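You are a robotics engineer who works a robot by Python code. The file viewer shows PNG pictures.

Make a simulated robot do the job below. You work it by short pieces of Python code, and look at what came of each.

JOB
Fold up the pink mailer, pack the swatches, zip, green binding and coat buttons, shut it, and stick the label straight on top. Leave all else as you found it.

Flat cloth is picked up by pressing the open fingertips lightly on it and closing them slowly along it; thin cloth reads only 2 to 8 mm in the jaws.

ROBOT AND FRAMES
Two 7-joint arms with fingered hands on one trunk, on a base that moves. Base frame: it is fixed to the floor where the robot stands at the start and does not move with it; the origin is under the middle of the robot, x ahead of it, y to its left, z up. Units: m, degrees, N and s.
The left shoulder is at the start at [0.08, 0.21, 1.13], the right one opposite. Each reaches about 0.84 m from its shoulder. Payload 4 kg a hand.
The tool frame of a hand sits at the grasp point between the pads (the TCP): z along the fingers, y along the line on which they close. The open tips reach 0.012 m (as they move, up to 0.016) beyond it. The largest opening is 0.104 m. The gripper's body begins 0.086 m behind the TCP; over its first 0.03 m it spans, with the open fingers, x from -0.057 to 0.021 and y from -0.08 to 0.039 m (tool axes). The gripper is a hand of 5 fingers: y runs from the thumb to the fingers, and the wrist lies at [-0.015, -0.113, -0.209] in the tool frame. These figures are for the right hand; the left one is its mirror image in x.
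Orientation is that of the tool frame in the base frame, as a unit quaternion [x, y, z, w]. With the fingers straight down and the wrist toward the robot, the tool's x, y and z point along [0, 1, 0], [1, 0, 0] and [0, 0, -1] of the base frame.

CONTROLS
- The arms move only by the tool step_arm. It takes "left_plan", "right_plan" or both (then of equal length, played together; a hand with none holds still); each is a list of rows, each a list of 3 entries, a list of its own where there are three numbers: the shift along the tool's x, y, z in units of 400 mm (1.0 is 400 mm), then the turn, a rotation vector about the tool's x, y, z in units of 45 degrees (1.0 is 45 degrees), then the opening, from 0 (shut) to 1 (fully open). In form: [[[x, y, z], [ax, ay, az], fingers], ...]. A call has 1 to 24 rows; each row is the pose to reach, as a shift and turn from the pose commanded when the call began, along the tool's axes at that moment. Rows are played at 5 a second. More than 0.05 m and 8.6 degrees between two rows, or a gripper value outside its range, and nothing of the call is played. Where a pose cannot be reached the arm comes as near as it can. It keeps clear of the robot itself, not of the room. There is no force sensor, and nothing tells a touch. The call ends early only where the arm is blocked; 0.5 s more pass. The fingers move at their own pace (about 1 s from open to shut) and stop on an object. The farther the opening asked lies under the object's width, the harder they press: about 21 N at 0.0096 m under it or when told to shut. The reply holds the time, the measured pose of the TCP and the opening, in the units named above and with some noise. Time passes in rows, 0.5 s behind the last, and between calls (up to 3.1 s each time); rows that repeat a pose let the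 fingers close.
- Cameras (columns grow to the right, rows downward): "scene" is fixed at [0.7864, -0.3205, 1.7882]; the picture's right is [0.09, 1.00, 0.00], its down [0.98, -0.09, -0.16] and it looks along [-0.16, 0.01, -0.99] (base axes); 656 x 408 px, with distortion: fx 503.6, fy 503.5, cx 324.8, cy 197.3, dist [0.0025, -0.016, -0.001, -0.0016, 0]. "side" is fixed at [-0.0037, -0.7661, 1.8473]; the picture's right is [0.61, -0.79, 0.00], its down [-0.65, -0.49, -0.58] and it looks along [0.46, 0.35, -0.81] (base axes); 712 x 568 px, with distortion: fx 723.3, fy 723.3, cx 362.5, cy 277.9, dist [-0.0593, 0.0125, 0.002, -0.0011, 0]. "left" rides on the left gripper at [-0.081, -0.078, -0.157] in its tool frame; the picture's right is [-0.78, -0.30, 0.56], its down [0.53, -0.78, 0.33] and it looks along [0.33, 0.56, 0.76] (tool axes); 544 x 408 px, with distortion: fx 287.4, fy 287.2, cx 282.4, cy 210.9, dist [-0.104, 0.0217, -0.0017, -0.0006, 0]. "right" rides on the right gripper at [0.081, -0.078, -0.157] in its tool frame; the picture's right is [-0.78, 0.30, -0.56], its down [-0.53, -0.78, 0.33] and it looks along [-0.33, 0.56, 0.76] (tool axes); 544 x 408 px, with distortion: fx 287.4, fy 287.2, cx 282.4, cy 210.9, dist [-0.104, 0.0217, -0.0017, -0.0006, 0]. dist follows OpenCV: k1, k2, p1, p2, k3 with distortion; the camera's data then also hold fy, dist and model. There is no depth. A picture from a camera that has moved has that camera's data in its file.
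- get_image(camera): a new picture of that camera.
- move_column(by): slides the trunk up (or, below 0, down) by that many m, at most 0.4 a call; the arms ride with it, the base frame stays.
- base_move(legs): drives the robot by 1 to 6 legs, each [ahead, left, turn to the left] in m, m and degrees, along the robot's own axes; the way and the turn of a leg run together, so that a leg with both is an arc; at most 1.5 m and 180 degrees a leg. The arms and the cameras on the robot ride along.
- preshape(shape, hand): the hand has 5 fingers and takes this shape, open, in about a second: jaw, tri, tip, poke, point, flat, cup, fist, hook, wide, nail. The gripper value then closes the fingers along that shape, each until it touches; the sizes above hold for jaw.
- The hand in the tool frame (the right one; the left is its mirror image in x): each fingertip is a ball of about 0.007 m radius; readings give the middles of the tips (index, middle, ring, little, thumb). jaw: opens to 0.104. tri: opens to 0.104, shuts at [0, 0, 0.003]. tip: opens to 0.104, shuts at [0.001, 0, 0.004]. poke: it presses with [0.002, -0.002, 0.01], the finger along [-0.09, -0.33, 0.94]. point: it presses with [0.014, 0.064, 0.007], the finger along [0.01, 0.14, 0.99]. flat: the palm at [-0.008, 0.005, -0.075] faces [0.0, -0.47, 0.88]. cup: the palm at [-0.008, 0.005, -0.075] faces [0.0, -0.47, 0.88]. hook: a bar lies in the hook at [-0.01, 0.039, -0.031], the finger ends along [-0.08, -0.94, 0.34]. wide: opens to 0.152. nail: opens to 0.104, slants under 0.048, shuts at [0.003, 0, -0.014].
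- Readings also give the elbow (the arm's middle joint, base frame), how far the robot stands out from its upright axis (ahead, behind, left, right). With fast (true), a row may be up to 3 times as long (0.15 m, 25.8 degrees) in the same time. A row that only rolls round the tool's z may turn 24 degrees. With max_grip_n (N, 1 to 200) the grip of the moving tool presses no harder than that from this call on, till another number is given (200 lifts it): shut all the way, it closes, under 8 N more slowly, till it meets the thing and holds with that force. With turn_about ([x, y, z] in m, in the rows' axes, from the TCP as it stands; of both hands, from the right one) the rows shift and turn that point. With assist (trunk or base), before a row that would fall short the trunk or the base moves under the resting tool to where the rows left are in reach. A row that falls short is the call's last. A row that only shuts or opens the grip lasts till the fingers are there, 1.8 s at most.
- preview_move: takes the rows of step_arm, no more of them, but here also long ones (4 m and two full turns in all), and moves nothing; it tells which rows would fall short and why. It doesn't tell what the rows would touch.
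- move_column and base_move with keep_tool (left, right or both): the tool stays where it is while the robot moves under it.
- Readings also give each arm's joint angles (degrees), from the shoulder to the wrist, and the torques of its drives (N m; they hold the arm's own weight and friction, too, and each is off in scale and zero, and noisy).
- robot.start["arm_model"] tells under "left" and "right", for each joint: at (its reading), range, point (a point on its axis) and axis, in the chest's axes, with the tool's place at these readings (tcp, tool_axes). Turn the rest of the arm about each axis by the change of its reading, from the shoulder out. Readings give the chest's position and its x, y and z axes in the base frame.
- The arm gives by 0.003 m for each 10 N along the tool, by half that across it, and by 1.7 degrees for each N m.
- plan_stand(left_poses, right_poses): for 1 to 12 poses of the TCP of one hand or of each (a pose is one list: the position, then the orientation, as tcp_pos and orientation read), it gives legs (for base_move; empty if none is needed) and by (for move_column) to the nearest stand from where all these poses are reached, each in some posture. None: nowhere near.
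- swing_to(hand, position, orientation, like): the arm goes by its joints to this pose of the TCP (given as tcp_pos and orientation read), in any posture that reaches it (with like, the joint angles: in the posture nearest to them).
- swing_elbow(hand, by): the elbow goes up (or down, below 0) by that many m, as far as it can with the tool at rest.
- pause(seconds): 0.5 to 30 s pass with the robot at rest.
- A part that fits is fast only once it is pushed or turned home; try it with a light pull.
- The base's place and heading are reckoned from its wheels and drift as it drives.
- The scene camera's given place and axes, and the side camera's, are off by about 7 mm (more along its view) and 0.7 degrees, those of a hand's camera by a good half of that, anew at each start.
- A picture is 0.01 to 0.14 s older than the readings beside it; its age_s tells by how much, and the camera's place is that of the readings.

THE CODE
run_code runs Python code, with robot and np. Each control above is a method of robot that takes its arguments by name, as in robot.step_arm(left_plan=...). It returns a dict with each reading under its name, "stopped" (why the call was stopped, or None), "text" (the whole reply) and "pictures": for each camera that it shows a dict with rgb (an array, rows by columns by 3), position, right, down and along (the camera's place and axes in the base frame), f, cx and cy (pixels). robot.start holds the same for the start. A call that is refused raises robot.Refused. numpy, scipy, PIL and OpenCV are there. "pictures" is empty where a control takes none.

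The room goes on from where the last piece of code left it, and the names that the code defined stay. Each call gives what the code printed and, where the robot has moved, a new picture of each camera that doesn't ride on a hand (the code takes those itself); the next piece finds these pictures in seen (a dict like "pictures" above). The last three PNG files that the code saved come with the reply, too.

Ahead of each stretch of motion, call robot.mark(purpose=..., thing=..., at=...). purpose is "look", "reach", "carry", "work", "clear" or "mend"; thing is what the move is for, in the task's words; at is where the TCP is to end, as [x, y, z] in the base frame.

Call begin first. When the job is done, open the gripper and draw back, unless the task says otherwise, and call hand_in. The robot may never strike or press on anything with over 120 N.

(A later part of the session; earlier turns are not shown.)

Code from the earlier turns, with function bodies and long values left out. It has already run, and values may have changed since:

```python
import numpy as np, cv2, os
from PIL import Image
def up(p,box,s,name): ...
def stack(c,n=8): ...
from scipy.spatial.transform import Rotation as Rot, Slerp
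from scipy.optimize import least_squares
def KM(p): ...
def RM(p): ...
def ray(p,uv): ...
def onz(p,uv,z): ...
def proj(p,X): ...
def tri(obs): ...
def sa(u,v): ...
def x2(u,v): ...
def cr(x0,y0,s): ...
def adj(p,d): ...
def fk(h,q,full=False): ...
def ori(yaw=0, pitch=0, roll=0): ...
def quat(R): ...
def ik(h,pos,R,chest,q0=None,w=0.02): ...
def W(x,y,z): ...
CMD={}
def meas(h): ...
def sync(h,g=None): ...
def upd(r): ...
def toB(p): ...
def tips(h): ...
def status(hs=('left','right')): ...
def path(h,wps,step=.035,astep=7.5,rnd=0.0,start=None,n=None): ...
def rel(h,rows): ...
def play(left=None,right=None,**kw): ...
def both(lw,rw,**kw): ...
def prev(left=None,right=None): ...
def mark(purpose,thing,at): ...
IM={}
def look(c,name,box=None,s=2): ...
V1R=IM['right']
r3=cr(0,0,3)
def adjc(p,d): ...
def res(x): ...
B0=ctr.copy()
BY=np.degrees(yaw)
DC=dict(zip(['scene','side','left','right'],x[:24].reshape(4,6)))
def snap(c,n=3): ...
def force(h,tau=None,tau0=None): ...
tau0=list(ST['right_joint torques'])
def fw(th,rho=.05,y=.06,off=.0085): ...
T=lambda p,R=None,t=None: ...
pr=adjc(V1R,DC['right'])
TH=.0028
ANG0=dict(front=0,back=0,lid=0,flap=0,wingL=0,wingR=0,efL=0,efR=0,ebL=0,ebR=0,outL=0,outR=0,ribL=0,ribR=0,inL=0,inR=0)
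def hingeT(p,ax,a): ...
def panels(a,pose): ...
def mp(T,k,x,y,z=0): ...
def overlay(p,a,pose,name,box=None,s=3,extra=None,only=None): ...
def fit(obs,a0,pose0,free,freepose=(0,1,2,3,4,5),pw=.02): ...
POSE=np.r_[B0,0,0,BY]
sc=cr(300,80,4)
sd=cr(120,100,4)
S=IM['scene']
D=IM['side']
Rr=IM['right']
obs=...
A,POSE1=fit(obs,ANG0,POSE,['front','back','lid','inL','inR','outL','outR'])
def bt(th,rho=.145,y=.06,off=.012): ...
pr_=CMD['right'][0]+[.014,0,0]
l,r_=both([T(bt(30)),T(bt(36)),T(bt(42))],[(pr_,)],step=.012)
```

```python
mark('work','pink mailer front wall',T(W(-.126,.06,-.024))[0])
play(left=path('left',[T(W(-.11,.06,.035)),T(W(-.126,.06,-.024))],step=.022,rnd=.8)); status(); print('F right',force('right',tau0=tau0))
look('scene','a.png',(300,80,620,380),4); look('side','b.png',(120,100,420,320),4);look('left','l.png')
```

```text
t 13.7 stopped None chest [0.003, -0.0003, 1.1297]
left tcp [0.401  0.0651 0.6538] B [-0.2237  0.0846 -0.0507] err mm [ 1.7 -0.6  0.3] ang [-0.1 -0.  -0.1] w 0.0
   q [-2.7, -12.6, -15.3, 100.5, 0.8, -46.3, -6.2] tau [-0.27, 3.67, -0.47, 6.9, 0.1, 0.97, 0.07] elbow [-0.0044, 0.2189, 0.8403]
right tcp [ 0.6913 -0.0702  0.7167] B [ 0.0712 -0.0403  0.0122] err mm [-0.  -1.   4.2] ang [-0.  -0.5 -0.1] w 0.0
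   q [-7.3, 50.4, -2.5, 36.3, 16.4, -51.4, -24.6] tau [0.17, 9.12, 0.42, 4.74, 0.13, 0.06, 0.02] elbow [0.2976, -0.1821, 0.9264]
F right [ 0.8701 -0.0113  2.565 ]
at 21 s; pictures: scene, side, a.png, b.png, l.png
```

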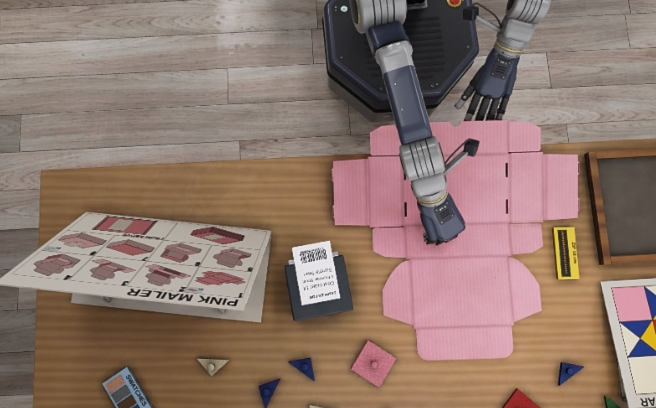

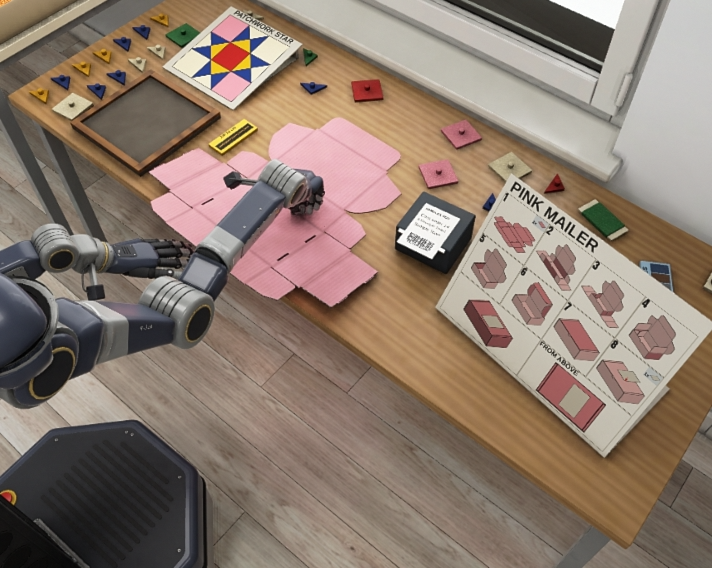

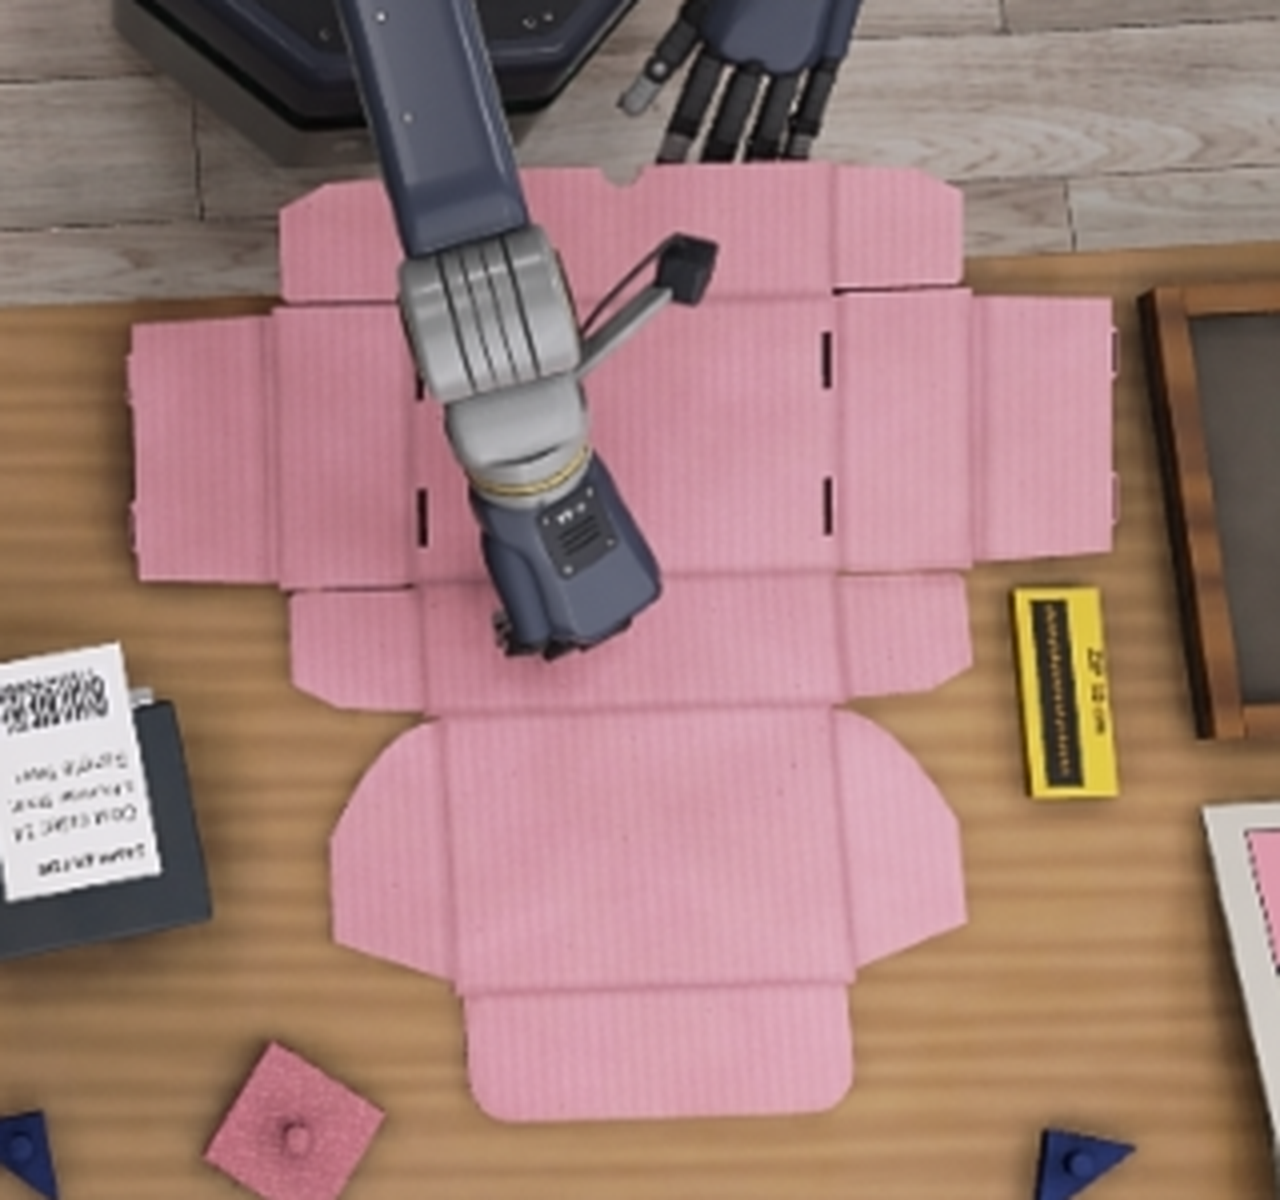

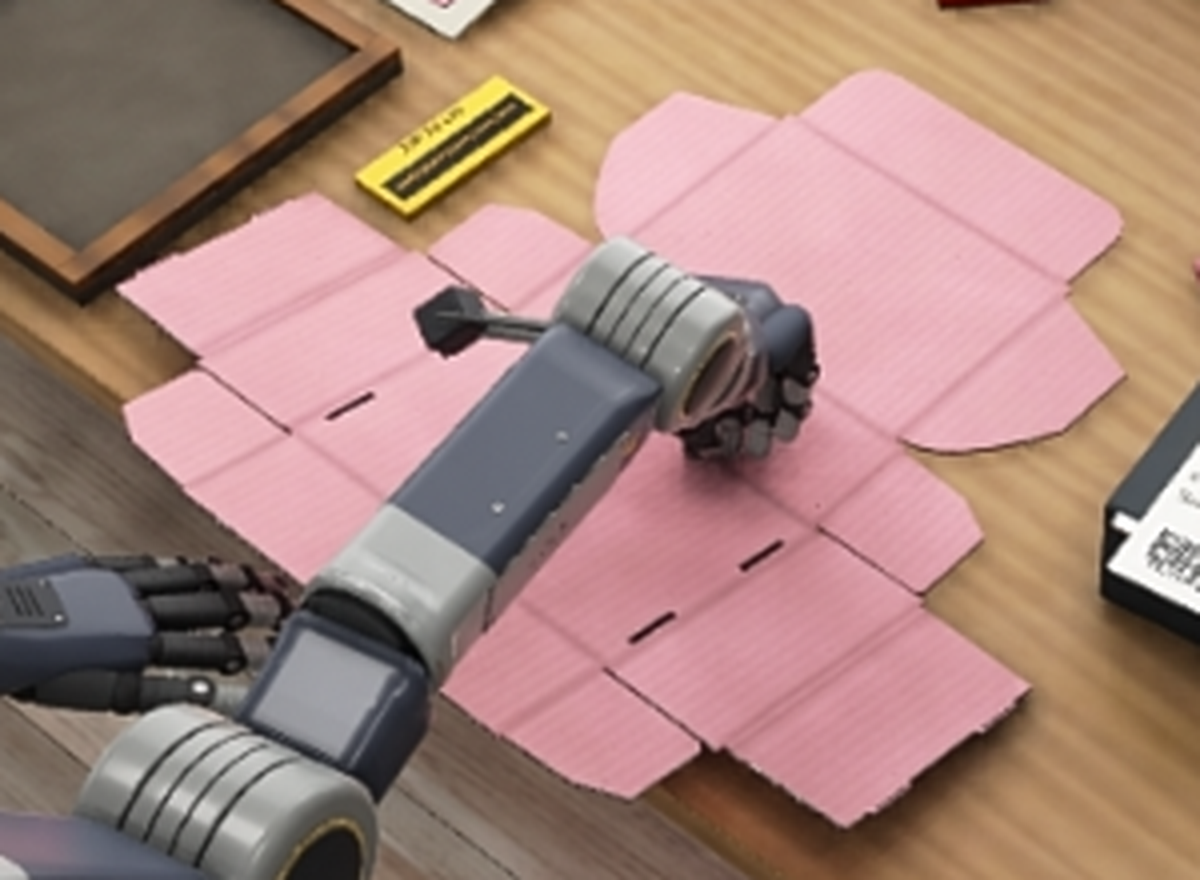

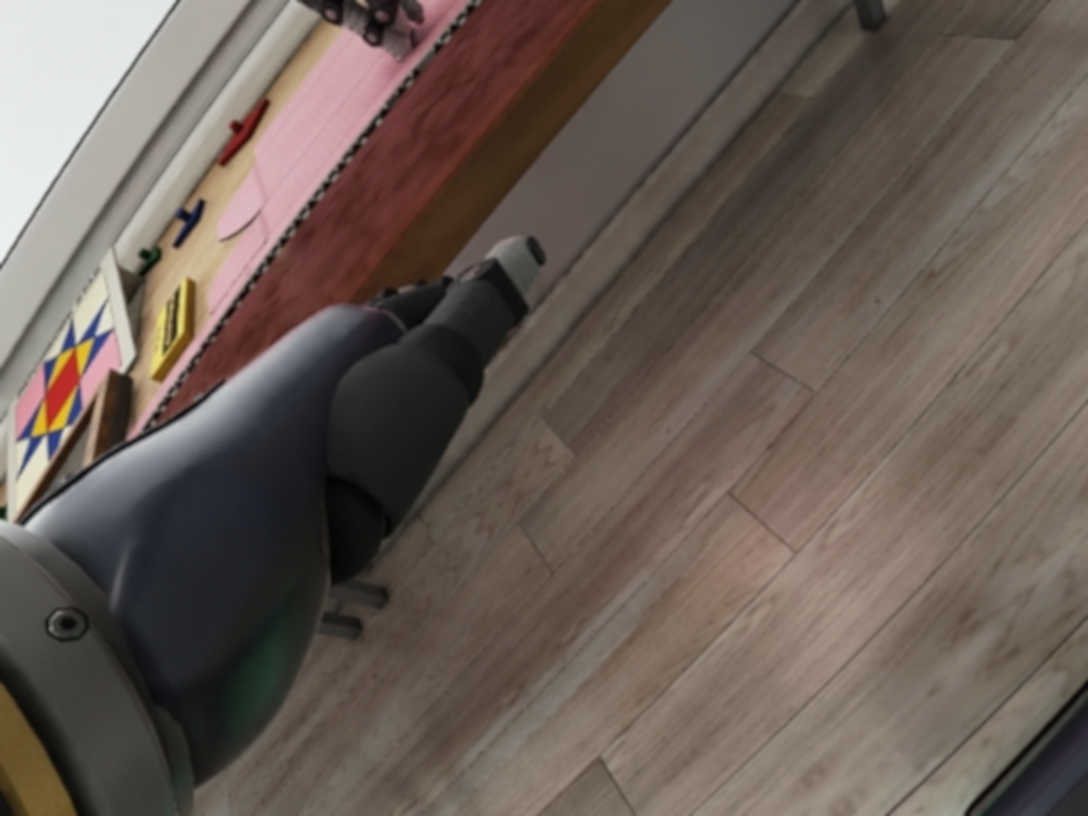

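```python
B0=np.array([.6225,-.0265,.7045]); BY=-3.0
RH=ori(BY+75); pH=W(-.005,-.02,.001)
mark('mend','pink mailer base',pH)
r_=path('right',[(W(.06,-.04,.04),ori(BY+38),.06),(W(0,-.022,.05),RH,.06),(pH+[0,0,.018],RH,.06)],step=.02,rnd=.8)+[[pH+[0,0,.009],RH,.06],[pH,RH,.06]]
l=path('left',[T(W(-.126,.012,-.024))],n=len(r_))
prev(right=r_)
play(l,r_); status(); print('F right',force('right',tau0=tau0),[toB(t) for t in tips('right')])
look('scene','a.png',(300,80,620,380),4); look('side','b.png',(120,100,420,320),4);look('left','l.png')
```

```text
right every row is in reach
right fingertips at the last pose, as now bent (base frame): [[0.609, -0.046, 0.703], [0.628, -0.045, 0.701], [0.642, -0.052, 0.705], [0.657, -0.054, 0.719], [0.619, -0.046, 0.706]]
t 24.9 stopped None chest [0.0004, -0.0001, 1.1293]
left tcp [0.3984 0.0216 0.6529] B [-0.2263  0.0363 -0.0516] err mm [-0.4  0.9 -0.6] ang [-0.1 -0.   0. ] w 0.0
   q [-4.9, -9.1, -23.0, 97.4, -8.7, -47.2, 7.7] tau [-0.37, 5.09, -0.64, 8.25, -0.07, 1.71, -0.04] elbow [0.0145, 0.2231, 0.8373]
right tcp [ 0.6166 -0.0465  0.7162] B [-0.0048 -0.0203  0.0117] err mm [ 0.1 -0.3 10.7] ang [-0.1 -0.7 -0.2] w 0.007
   q [-4.3, 49.4, -3.9, 37.7, 37.7, -72.5, -71.7] tau [-0.64, 5.33, -0.53, 1.55, -0.37, 0.15, -0.24] elbow [0.2947, -0.1942, 0.9185]
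F right [-0.031  -1.7858 11.3224] [array([-0.0075, -0.009 ,  0.0075]), array([ 0.0084, -0.0121,  0.0079]), array([ 0.0254, -0.017 ,  0.0115]), array([ 0.0389, -0.019 ,  0.024 ]), array([-0.0072, -0.0318,  0.0095])]
at 25 s; pictures: scene, side, a.png, b.png, l.png
```

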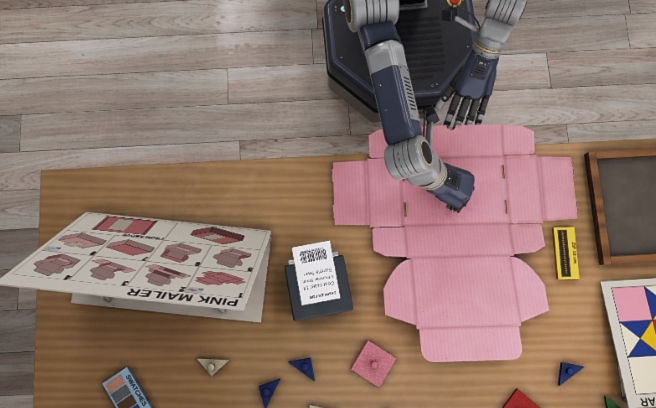

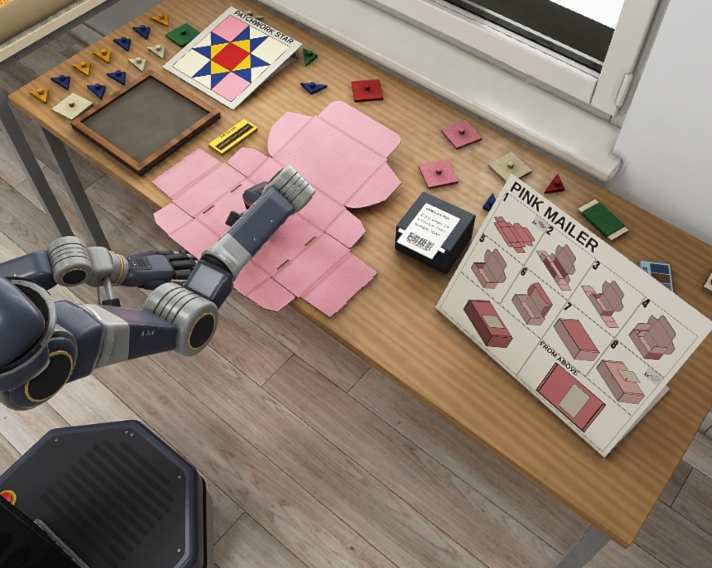

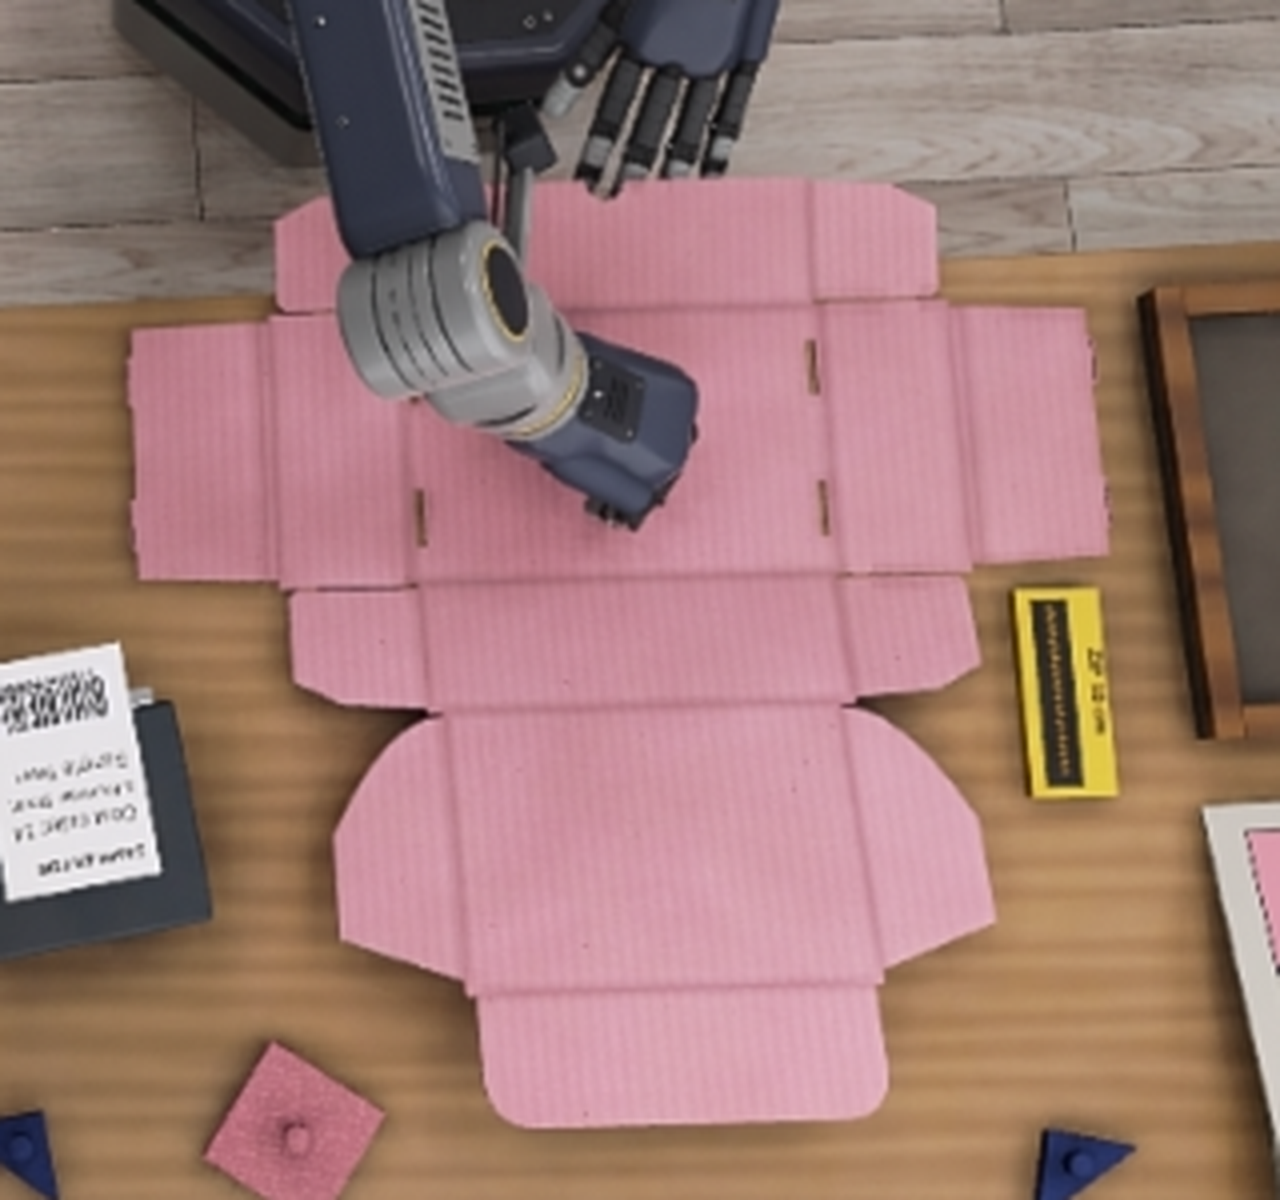

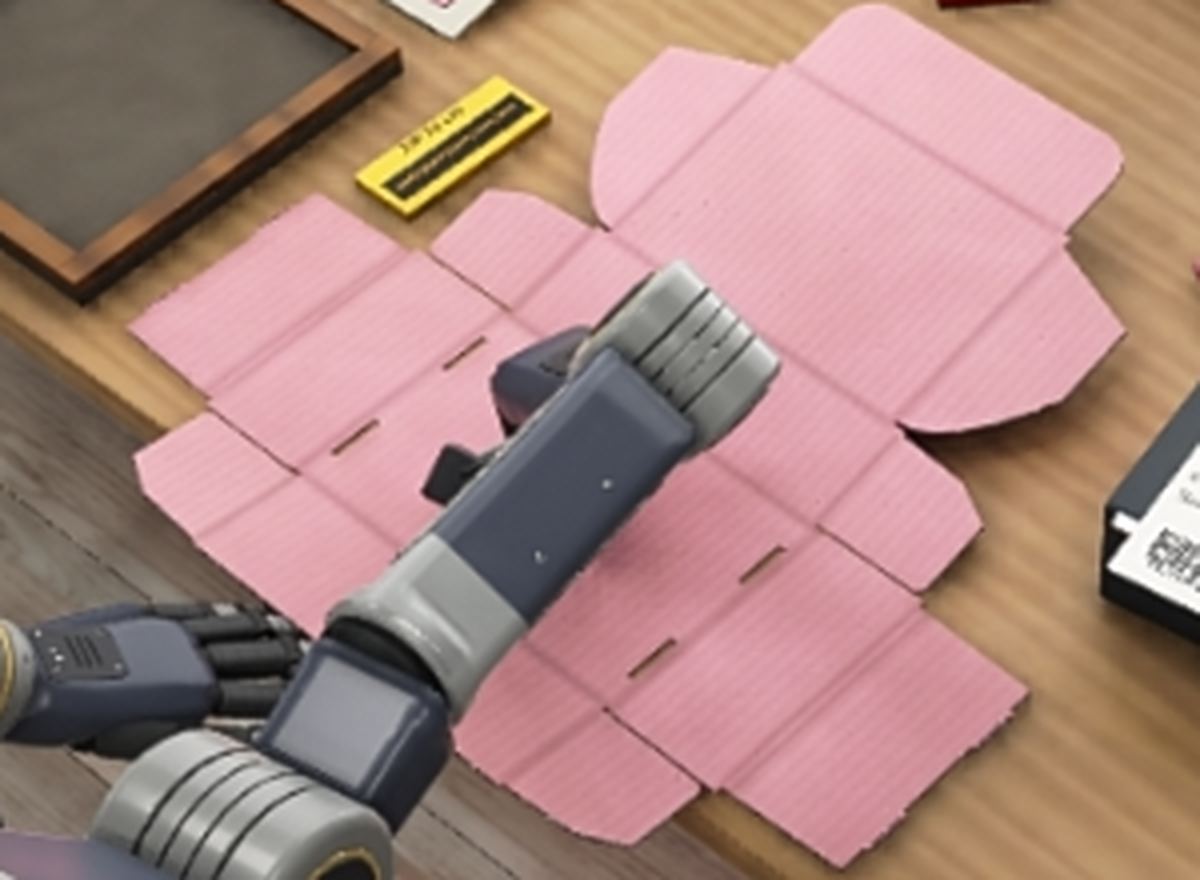

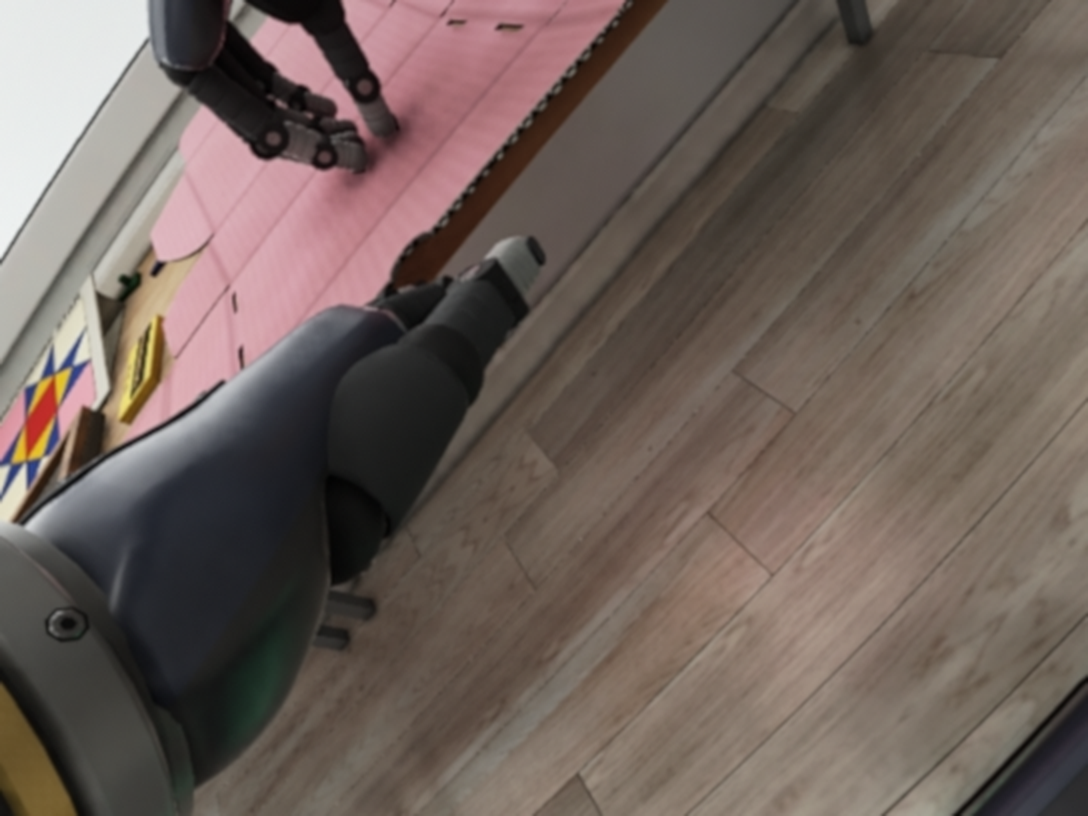

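```python
mark('work','pink mailer front wall',T(fw(122,.054,.012))[0])
rows=path('left',[T(fw(a,.054,.012)) for a in range(0,61,10)],step=.011,rnd=.6)
play(left=rows); status(); print('F right',force('right',tau0=tau0))
look('side','b.png',(120,100,420,320),4);look('left','l.png')
```

```text
t 26.8 stopped None chest [0.001, 0.0009, 1.1295]
left tcp [0.4125 0.0211 0.7178] B [-0.2122  0.0365  0.0133] err mm [-1.9  1.2 -0.7] ang [ 0.2  0.6 -0.1] w 0.0
   q [-5.3, -3.3, -23.8, 105.9, -6.2, -61.7, 7.1] tau [0.22, 7.6, 0.14, 9.38, -0.36, 2.45, 0.09] elbow [0.0452, 0.2193, 0.829]
right tcp [ 0.616  -0.0445  0.7135] B [-0.0055 -0.0183  0.009 ] err mm [-0.5  1.7  8. ] ang [ 0.3 -0.8 -0.2] w 0.0062
   q [-4.4, 49.2, -3.7, 37.9, 38.1, -72.2, -72.0] tau [1.15, 5.11, -0.41, 1.2, -0.93, -0.59, -0.23] elbow [0.2942, -0.1928, 0.9196]
F right [3.0642 2.4727 9.3579]
at 27 s; pictures: scene, side, b.png, l.png
```

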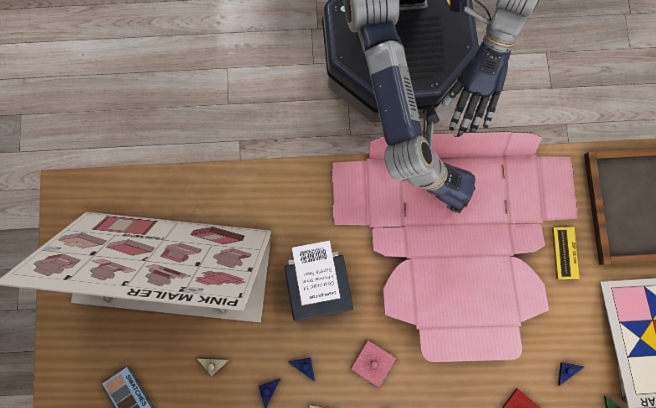

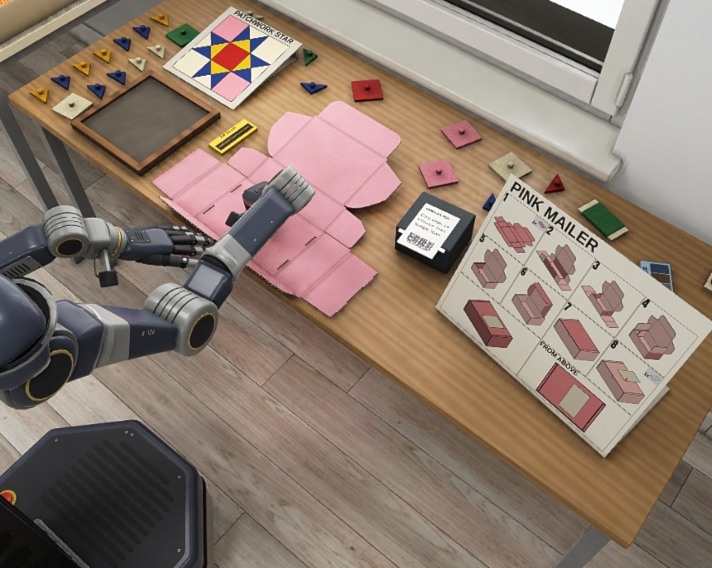

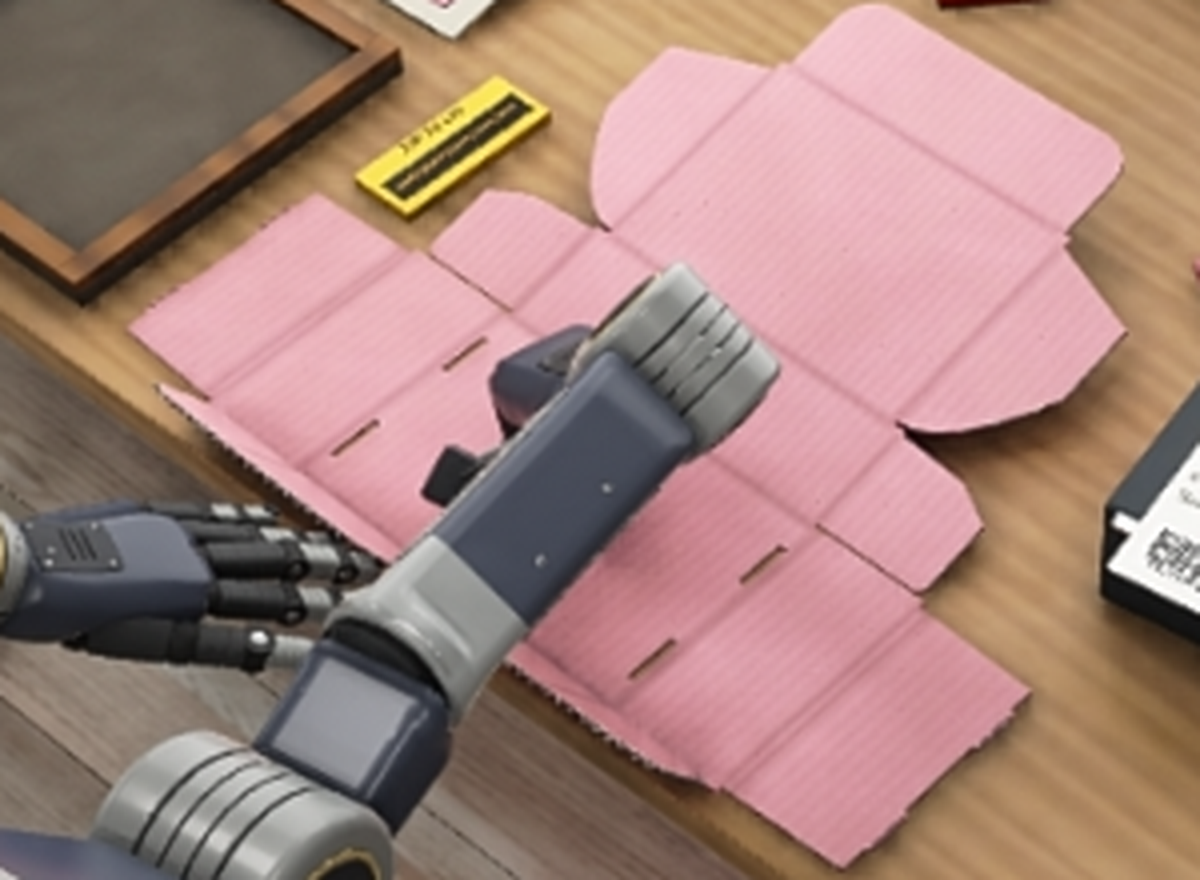

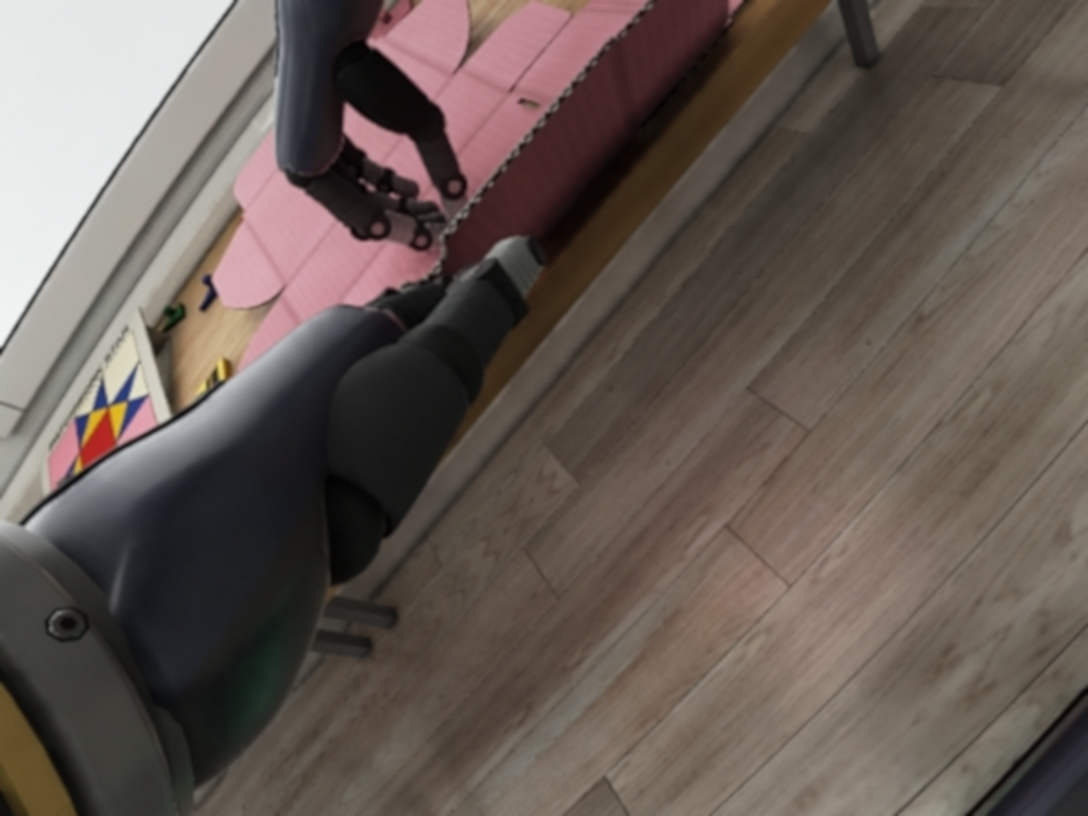

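```python
rows=path('left',[T(fw(a,.052,.012)) for a in (70,80,90,100,110,120,126)],step=.011,rnd=.6)
play(left=rows); status(); print('F right',force('right',tau0=tau0)); print([toB(t) for t in tips('left')])
look('scene','a.png',(300,80,620,380),4);look('side','b.png',(120,100,420,320),4);look('left','l.png')
```

```text
t 28.6 stopped None chest [0.0006, 0.0008, 1.1295]
left tcp [0.4728 0.0168 0.7246] B [-0.1518  0.0354  0.0201] err mm [ 0.4 -0.   1.5] ang [-0.1 -0.6 -0.5] w 0.0
   q [-4.6, 7.6, -22.7, 97.1, -1.2, -61.7, 5.8] tau [0.74, 7.84, 1.06, 6.79, -0.41, 1.46, 0.12] elbow [0.1028, 0.2145, 0.8299]
right tcp [ 0.6159 -0.0447  0.7136] B [-0.0056 -0.0185  0.0091] err mm [-0.6  1.5  8.1] ang [ 0.5 -0.8 -0.1] w 0.0067
   q [-4.4, 49.3, -3.7, 37.6, 38.1, -72.3, -72.1] tau [1.41, 5.14, -0.76, 1.51, -0.98, -0.36, -0.26] elbow [0.2952, -0.1973, 0.9202]
F right [2.437  2.679  9.5738]
[array([-0.0698, -0.0061,  0.0511]), array([-0.0466,  0.0095,  0.0574]), array([-0.0542,  0.0349,  0.0499]), array([-0.0674,  0.0627,  0.0613]), array([-0.1166, -0.0204,  0.0723])]
at 29 s; pictures: scene, side, a.png, b.png, l.png
```

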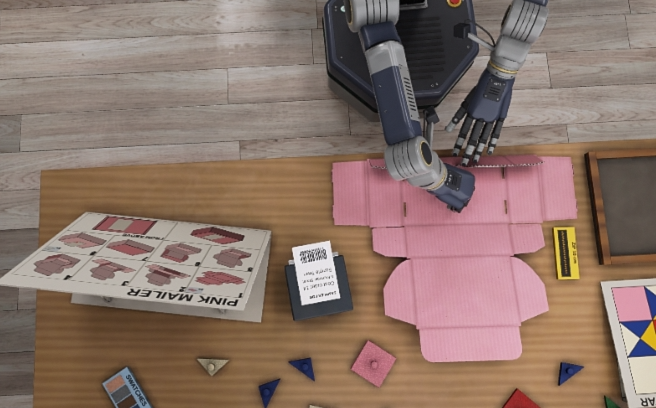

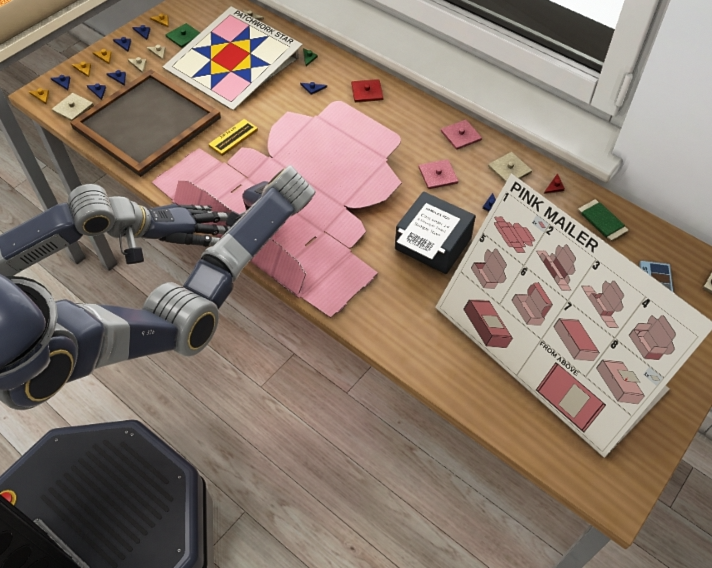

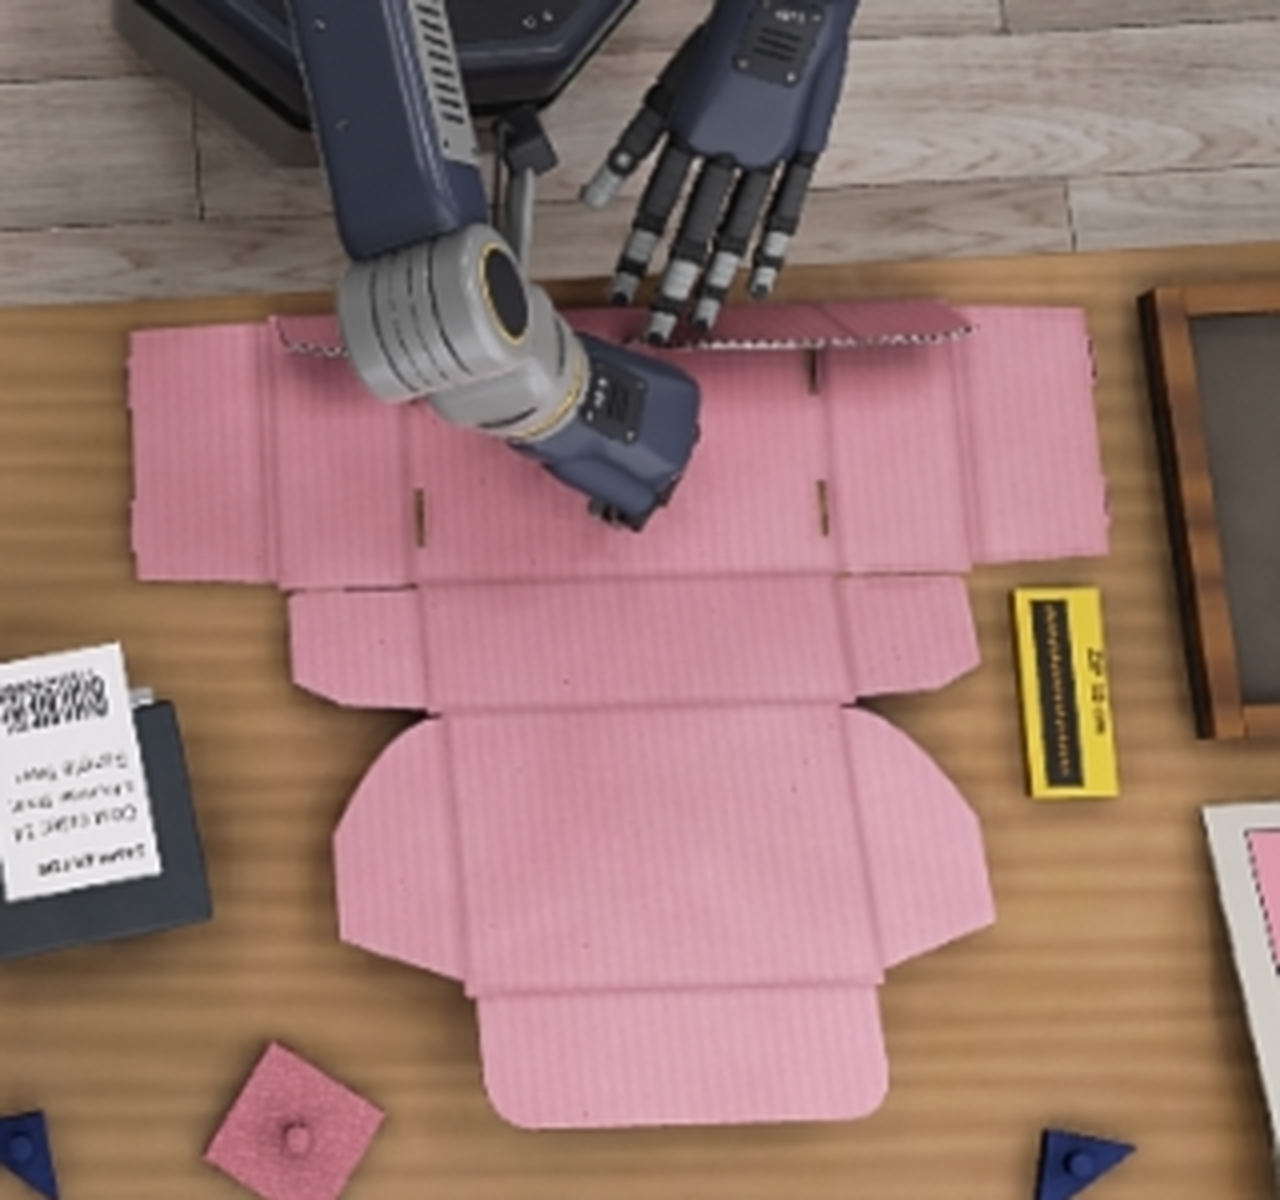

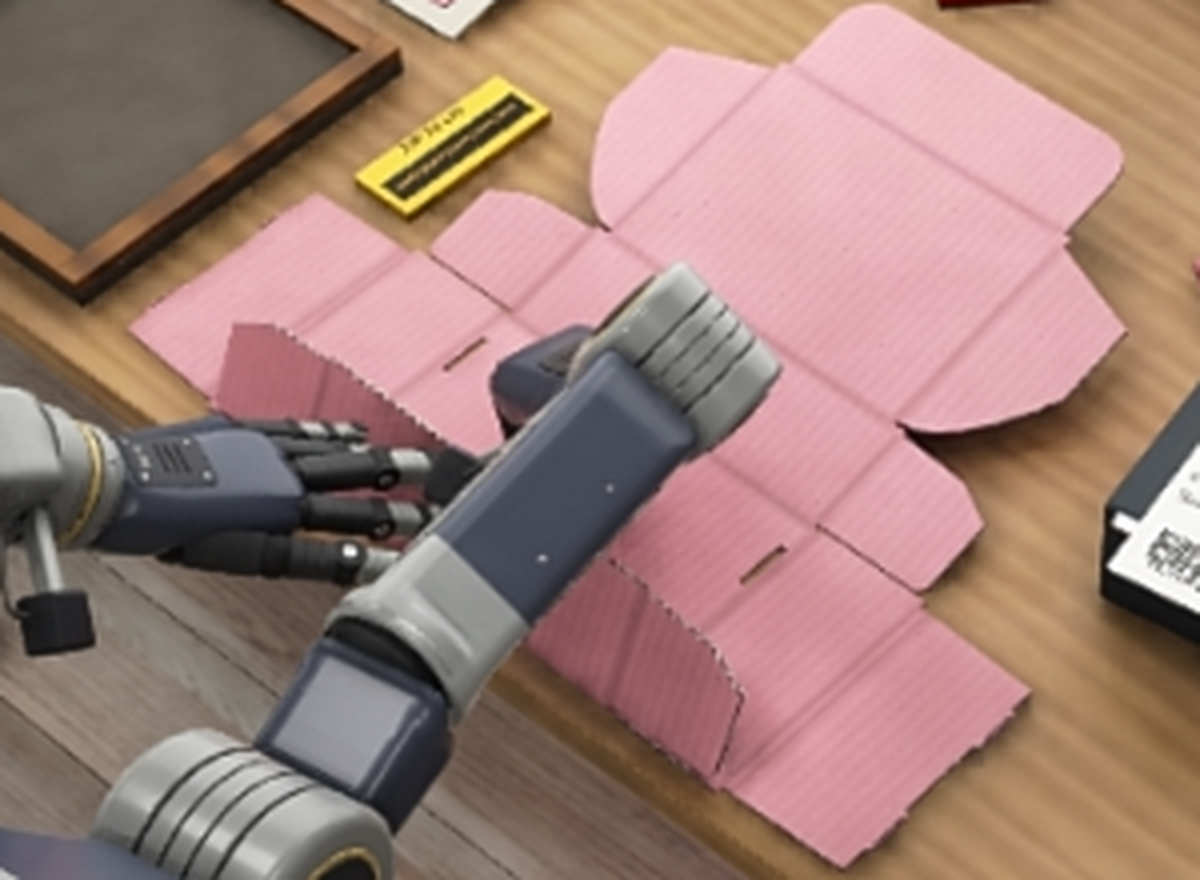

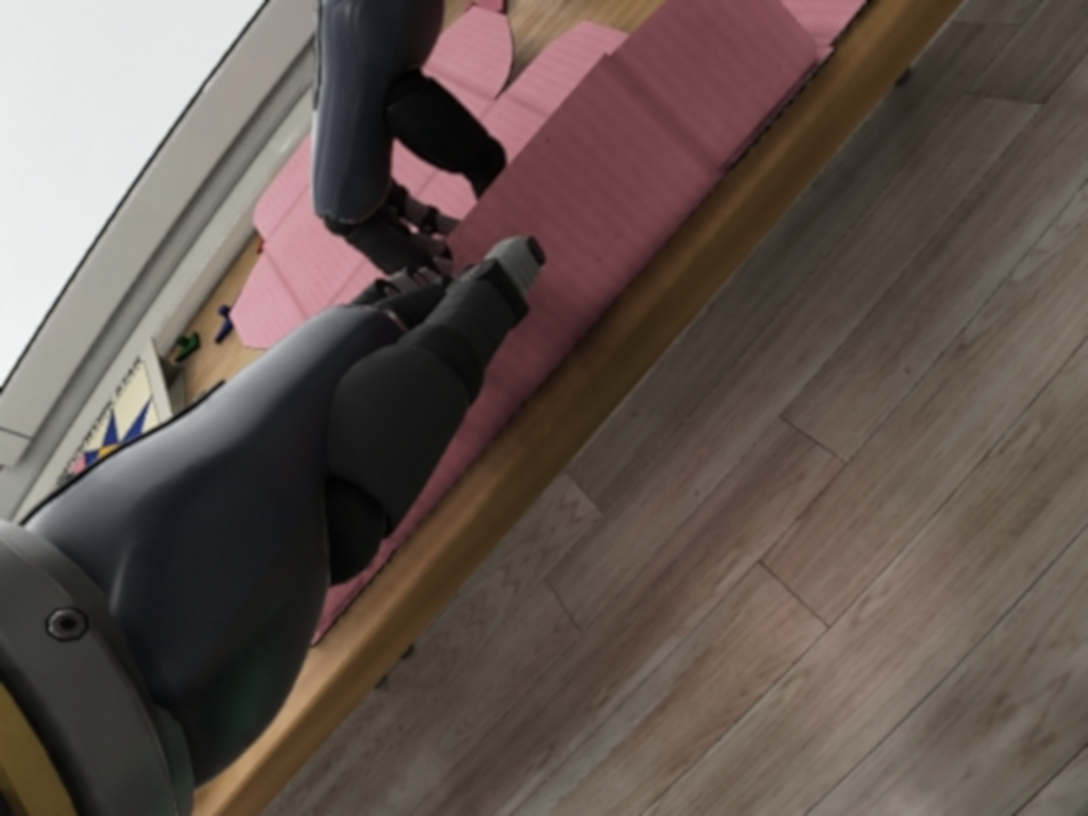

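```python
S=IM['scene'];D=IM['side'];Lf=IM['left']
obs=[(S,sc(130,332),('inR',-.0678,-.262)),(S,sc(138,579),('inR',.0678,-.262)),(S,sc(1083,309),('inL',-.0678,.262)),(S,sc(1109,553),('inL',.0678,.262)),
(S,sc(823,507),('base',.039,.1094)),(S,sc(420,518),('base',.039,-.1094)),(S,sc(997,921),('wingL',.261,.166)),(S,sc(341,938),('wingR',.261,-.166)),(S,sc(978,327),('efL',-.127,.1823,-.0014)),
(D,sd(128,328),('inL',-.0678,.262)),(D,sd(842,866),('inR',-.0678,-.262)),(D,sd(1030,691),('inR',.0678,-.262)),(D,sd(1127,334),('wingR',.261,-.166)),(D,sd(669,46),('wingL',.261,.166)),
(D,sd(233,323),('efL',-.127,.1823,-.002)),(D,sd(744,694),('efR',-.127,-.1823,-.0014)),(Lf,x2(609,54),('front',-.145,-.1133,-.0028))]
A=dict(ANG0,front=120,back=12)
A,POSE1=fit(obs,A,POSE,['front','back'],freepose=(0,1,5))
overlay(Lf,A,POSE1,'l.png',s=2,extra=tips('left'))
```

```text
{'front': np.float64(121.1), 'back': np.float64(11.5)} [ 0.6241 -0.0246  0.7055  0.      0.     -3.5914] res [0.7 0.5 0.2 0.3 0.5 0.4 0.4 0.4 0.6 0.1 0.4 0.2 1.  0.5 0.9 1.6 2.9]
at 29 s; pictures: l.png
```

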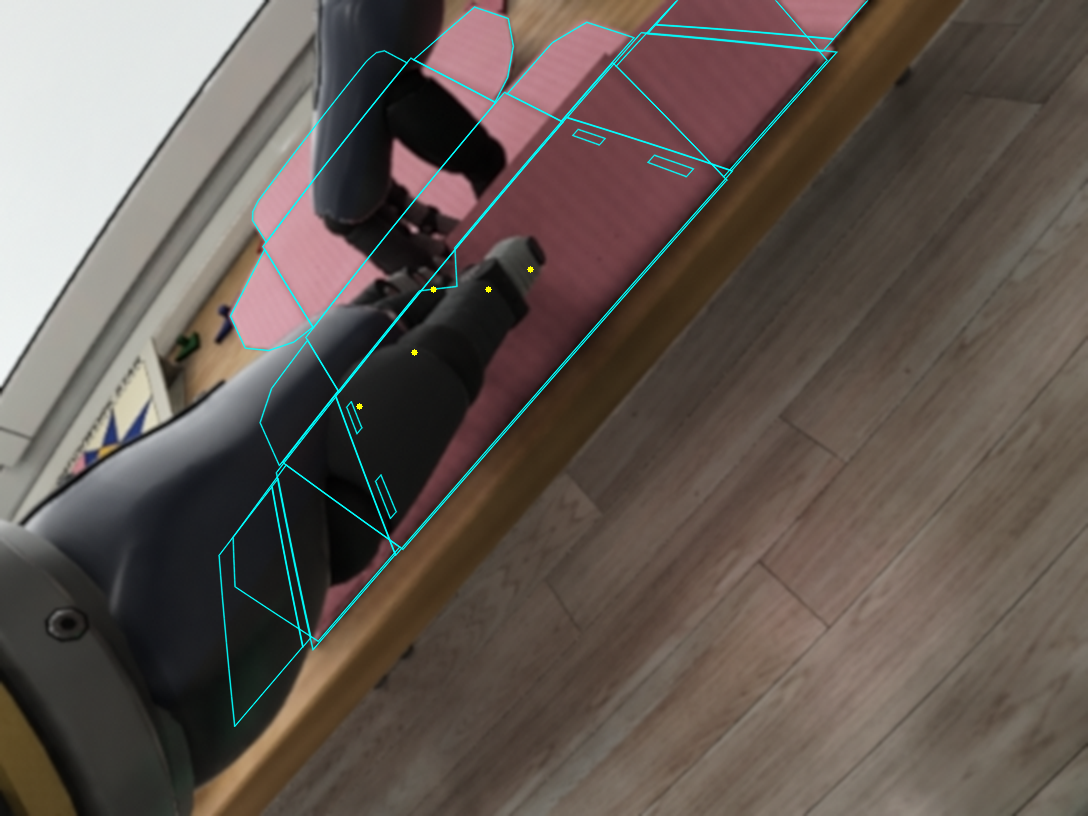

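```python
B0=np.array([.6241,-.0246,.7048]); BY=-3.6
mark('clear','pink mailer front wall',T(W(-.125,.05,.05))[0])
play(left=path('left',[T(W(-.085,.015,.052)),T(W(-.125,.05,.05))],step=.018,rnd=.8)); status(['left'])
look('scene','a.png',(300,80,620,380),4);look('side','b.png',(120,100,420,320),4)
p=snap('left');overlay(p,dict(A,front=90),POSE1,'l.png',s=2,only=['front','ef'])
```

```text
t 30.8 stopped None chest [0.0011, 0.0006, 1.1298]
left tcp [0.4032 0.062  0.7287] B [-0.2259  0.0726  0.0239] err mm [-0.8  0.2  0.9] ang [-0.1 -0.2 -0.1] w 0.0
   q [-1.4, -8.8, -18.7, 112.0, -0.6, -61.5, -3.4] tau [-0.54, 4.0, -0.65, 6.38, 0.06, 0.95, 0.09] elbow [0.0191, 0.2164, 0.8352]
at 31 s; pictures: scene, side, a.png, b.png, l.png
```

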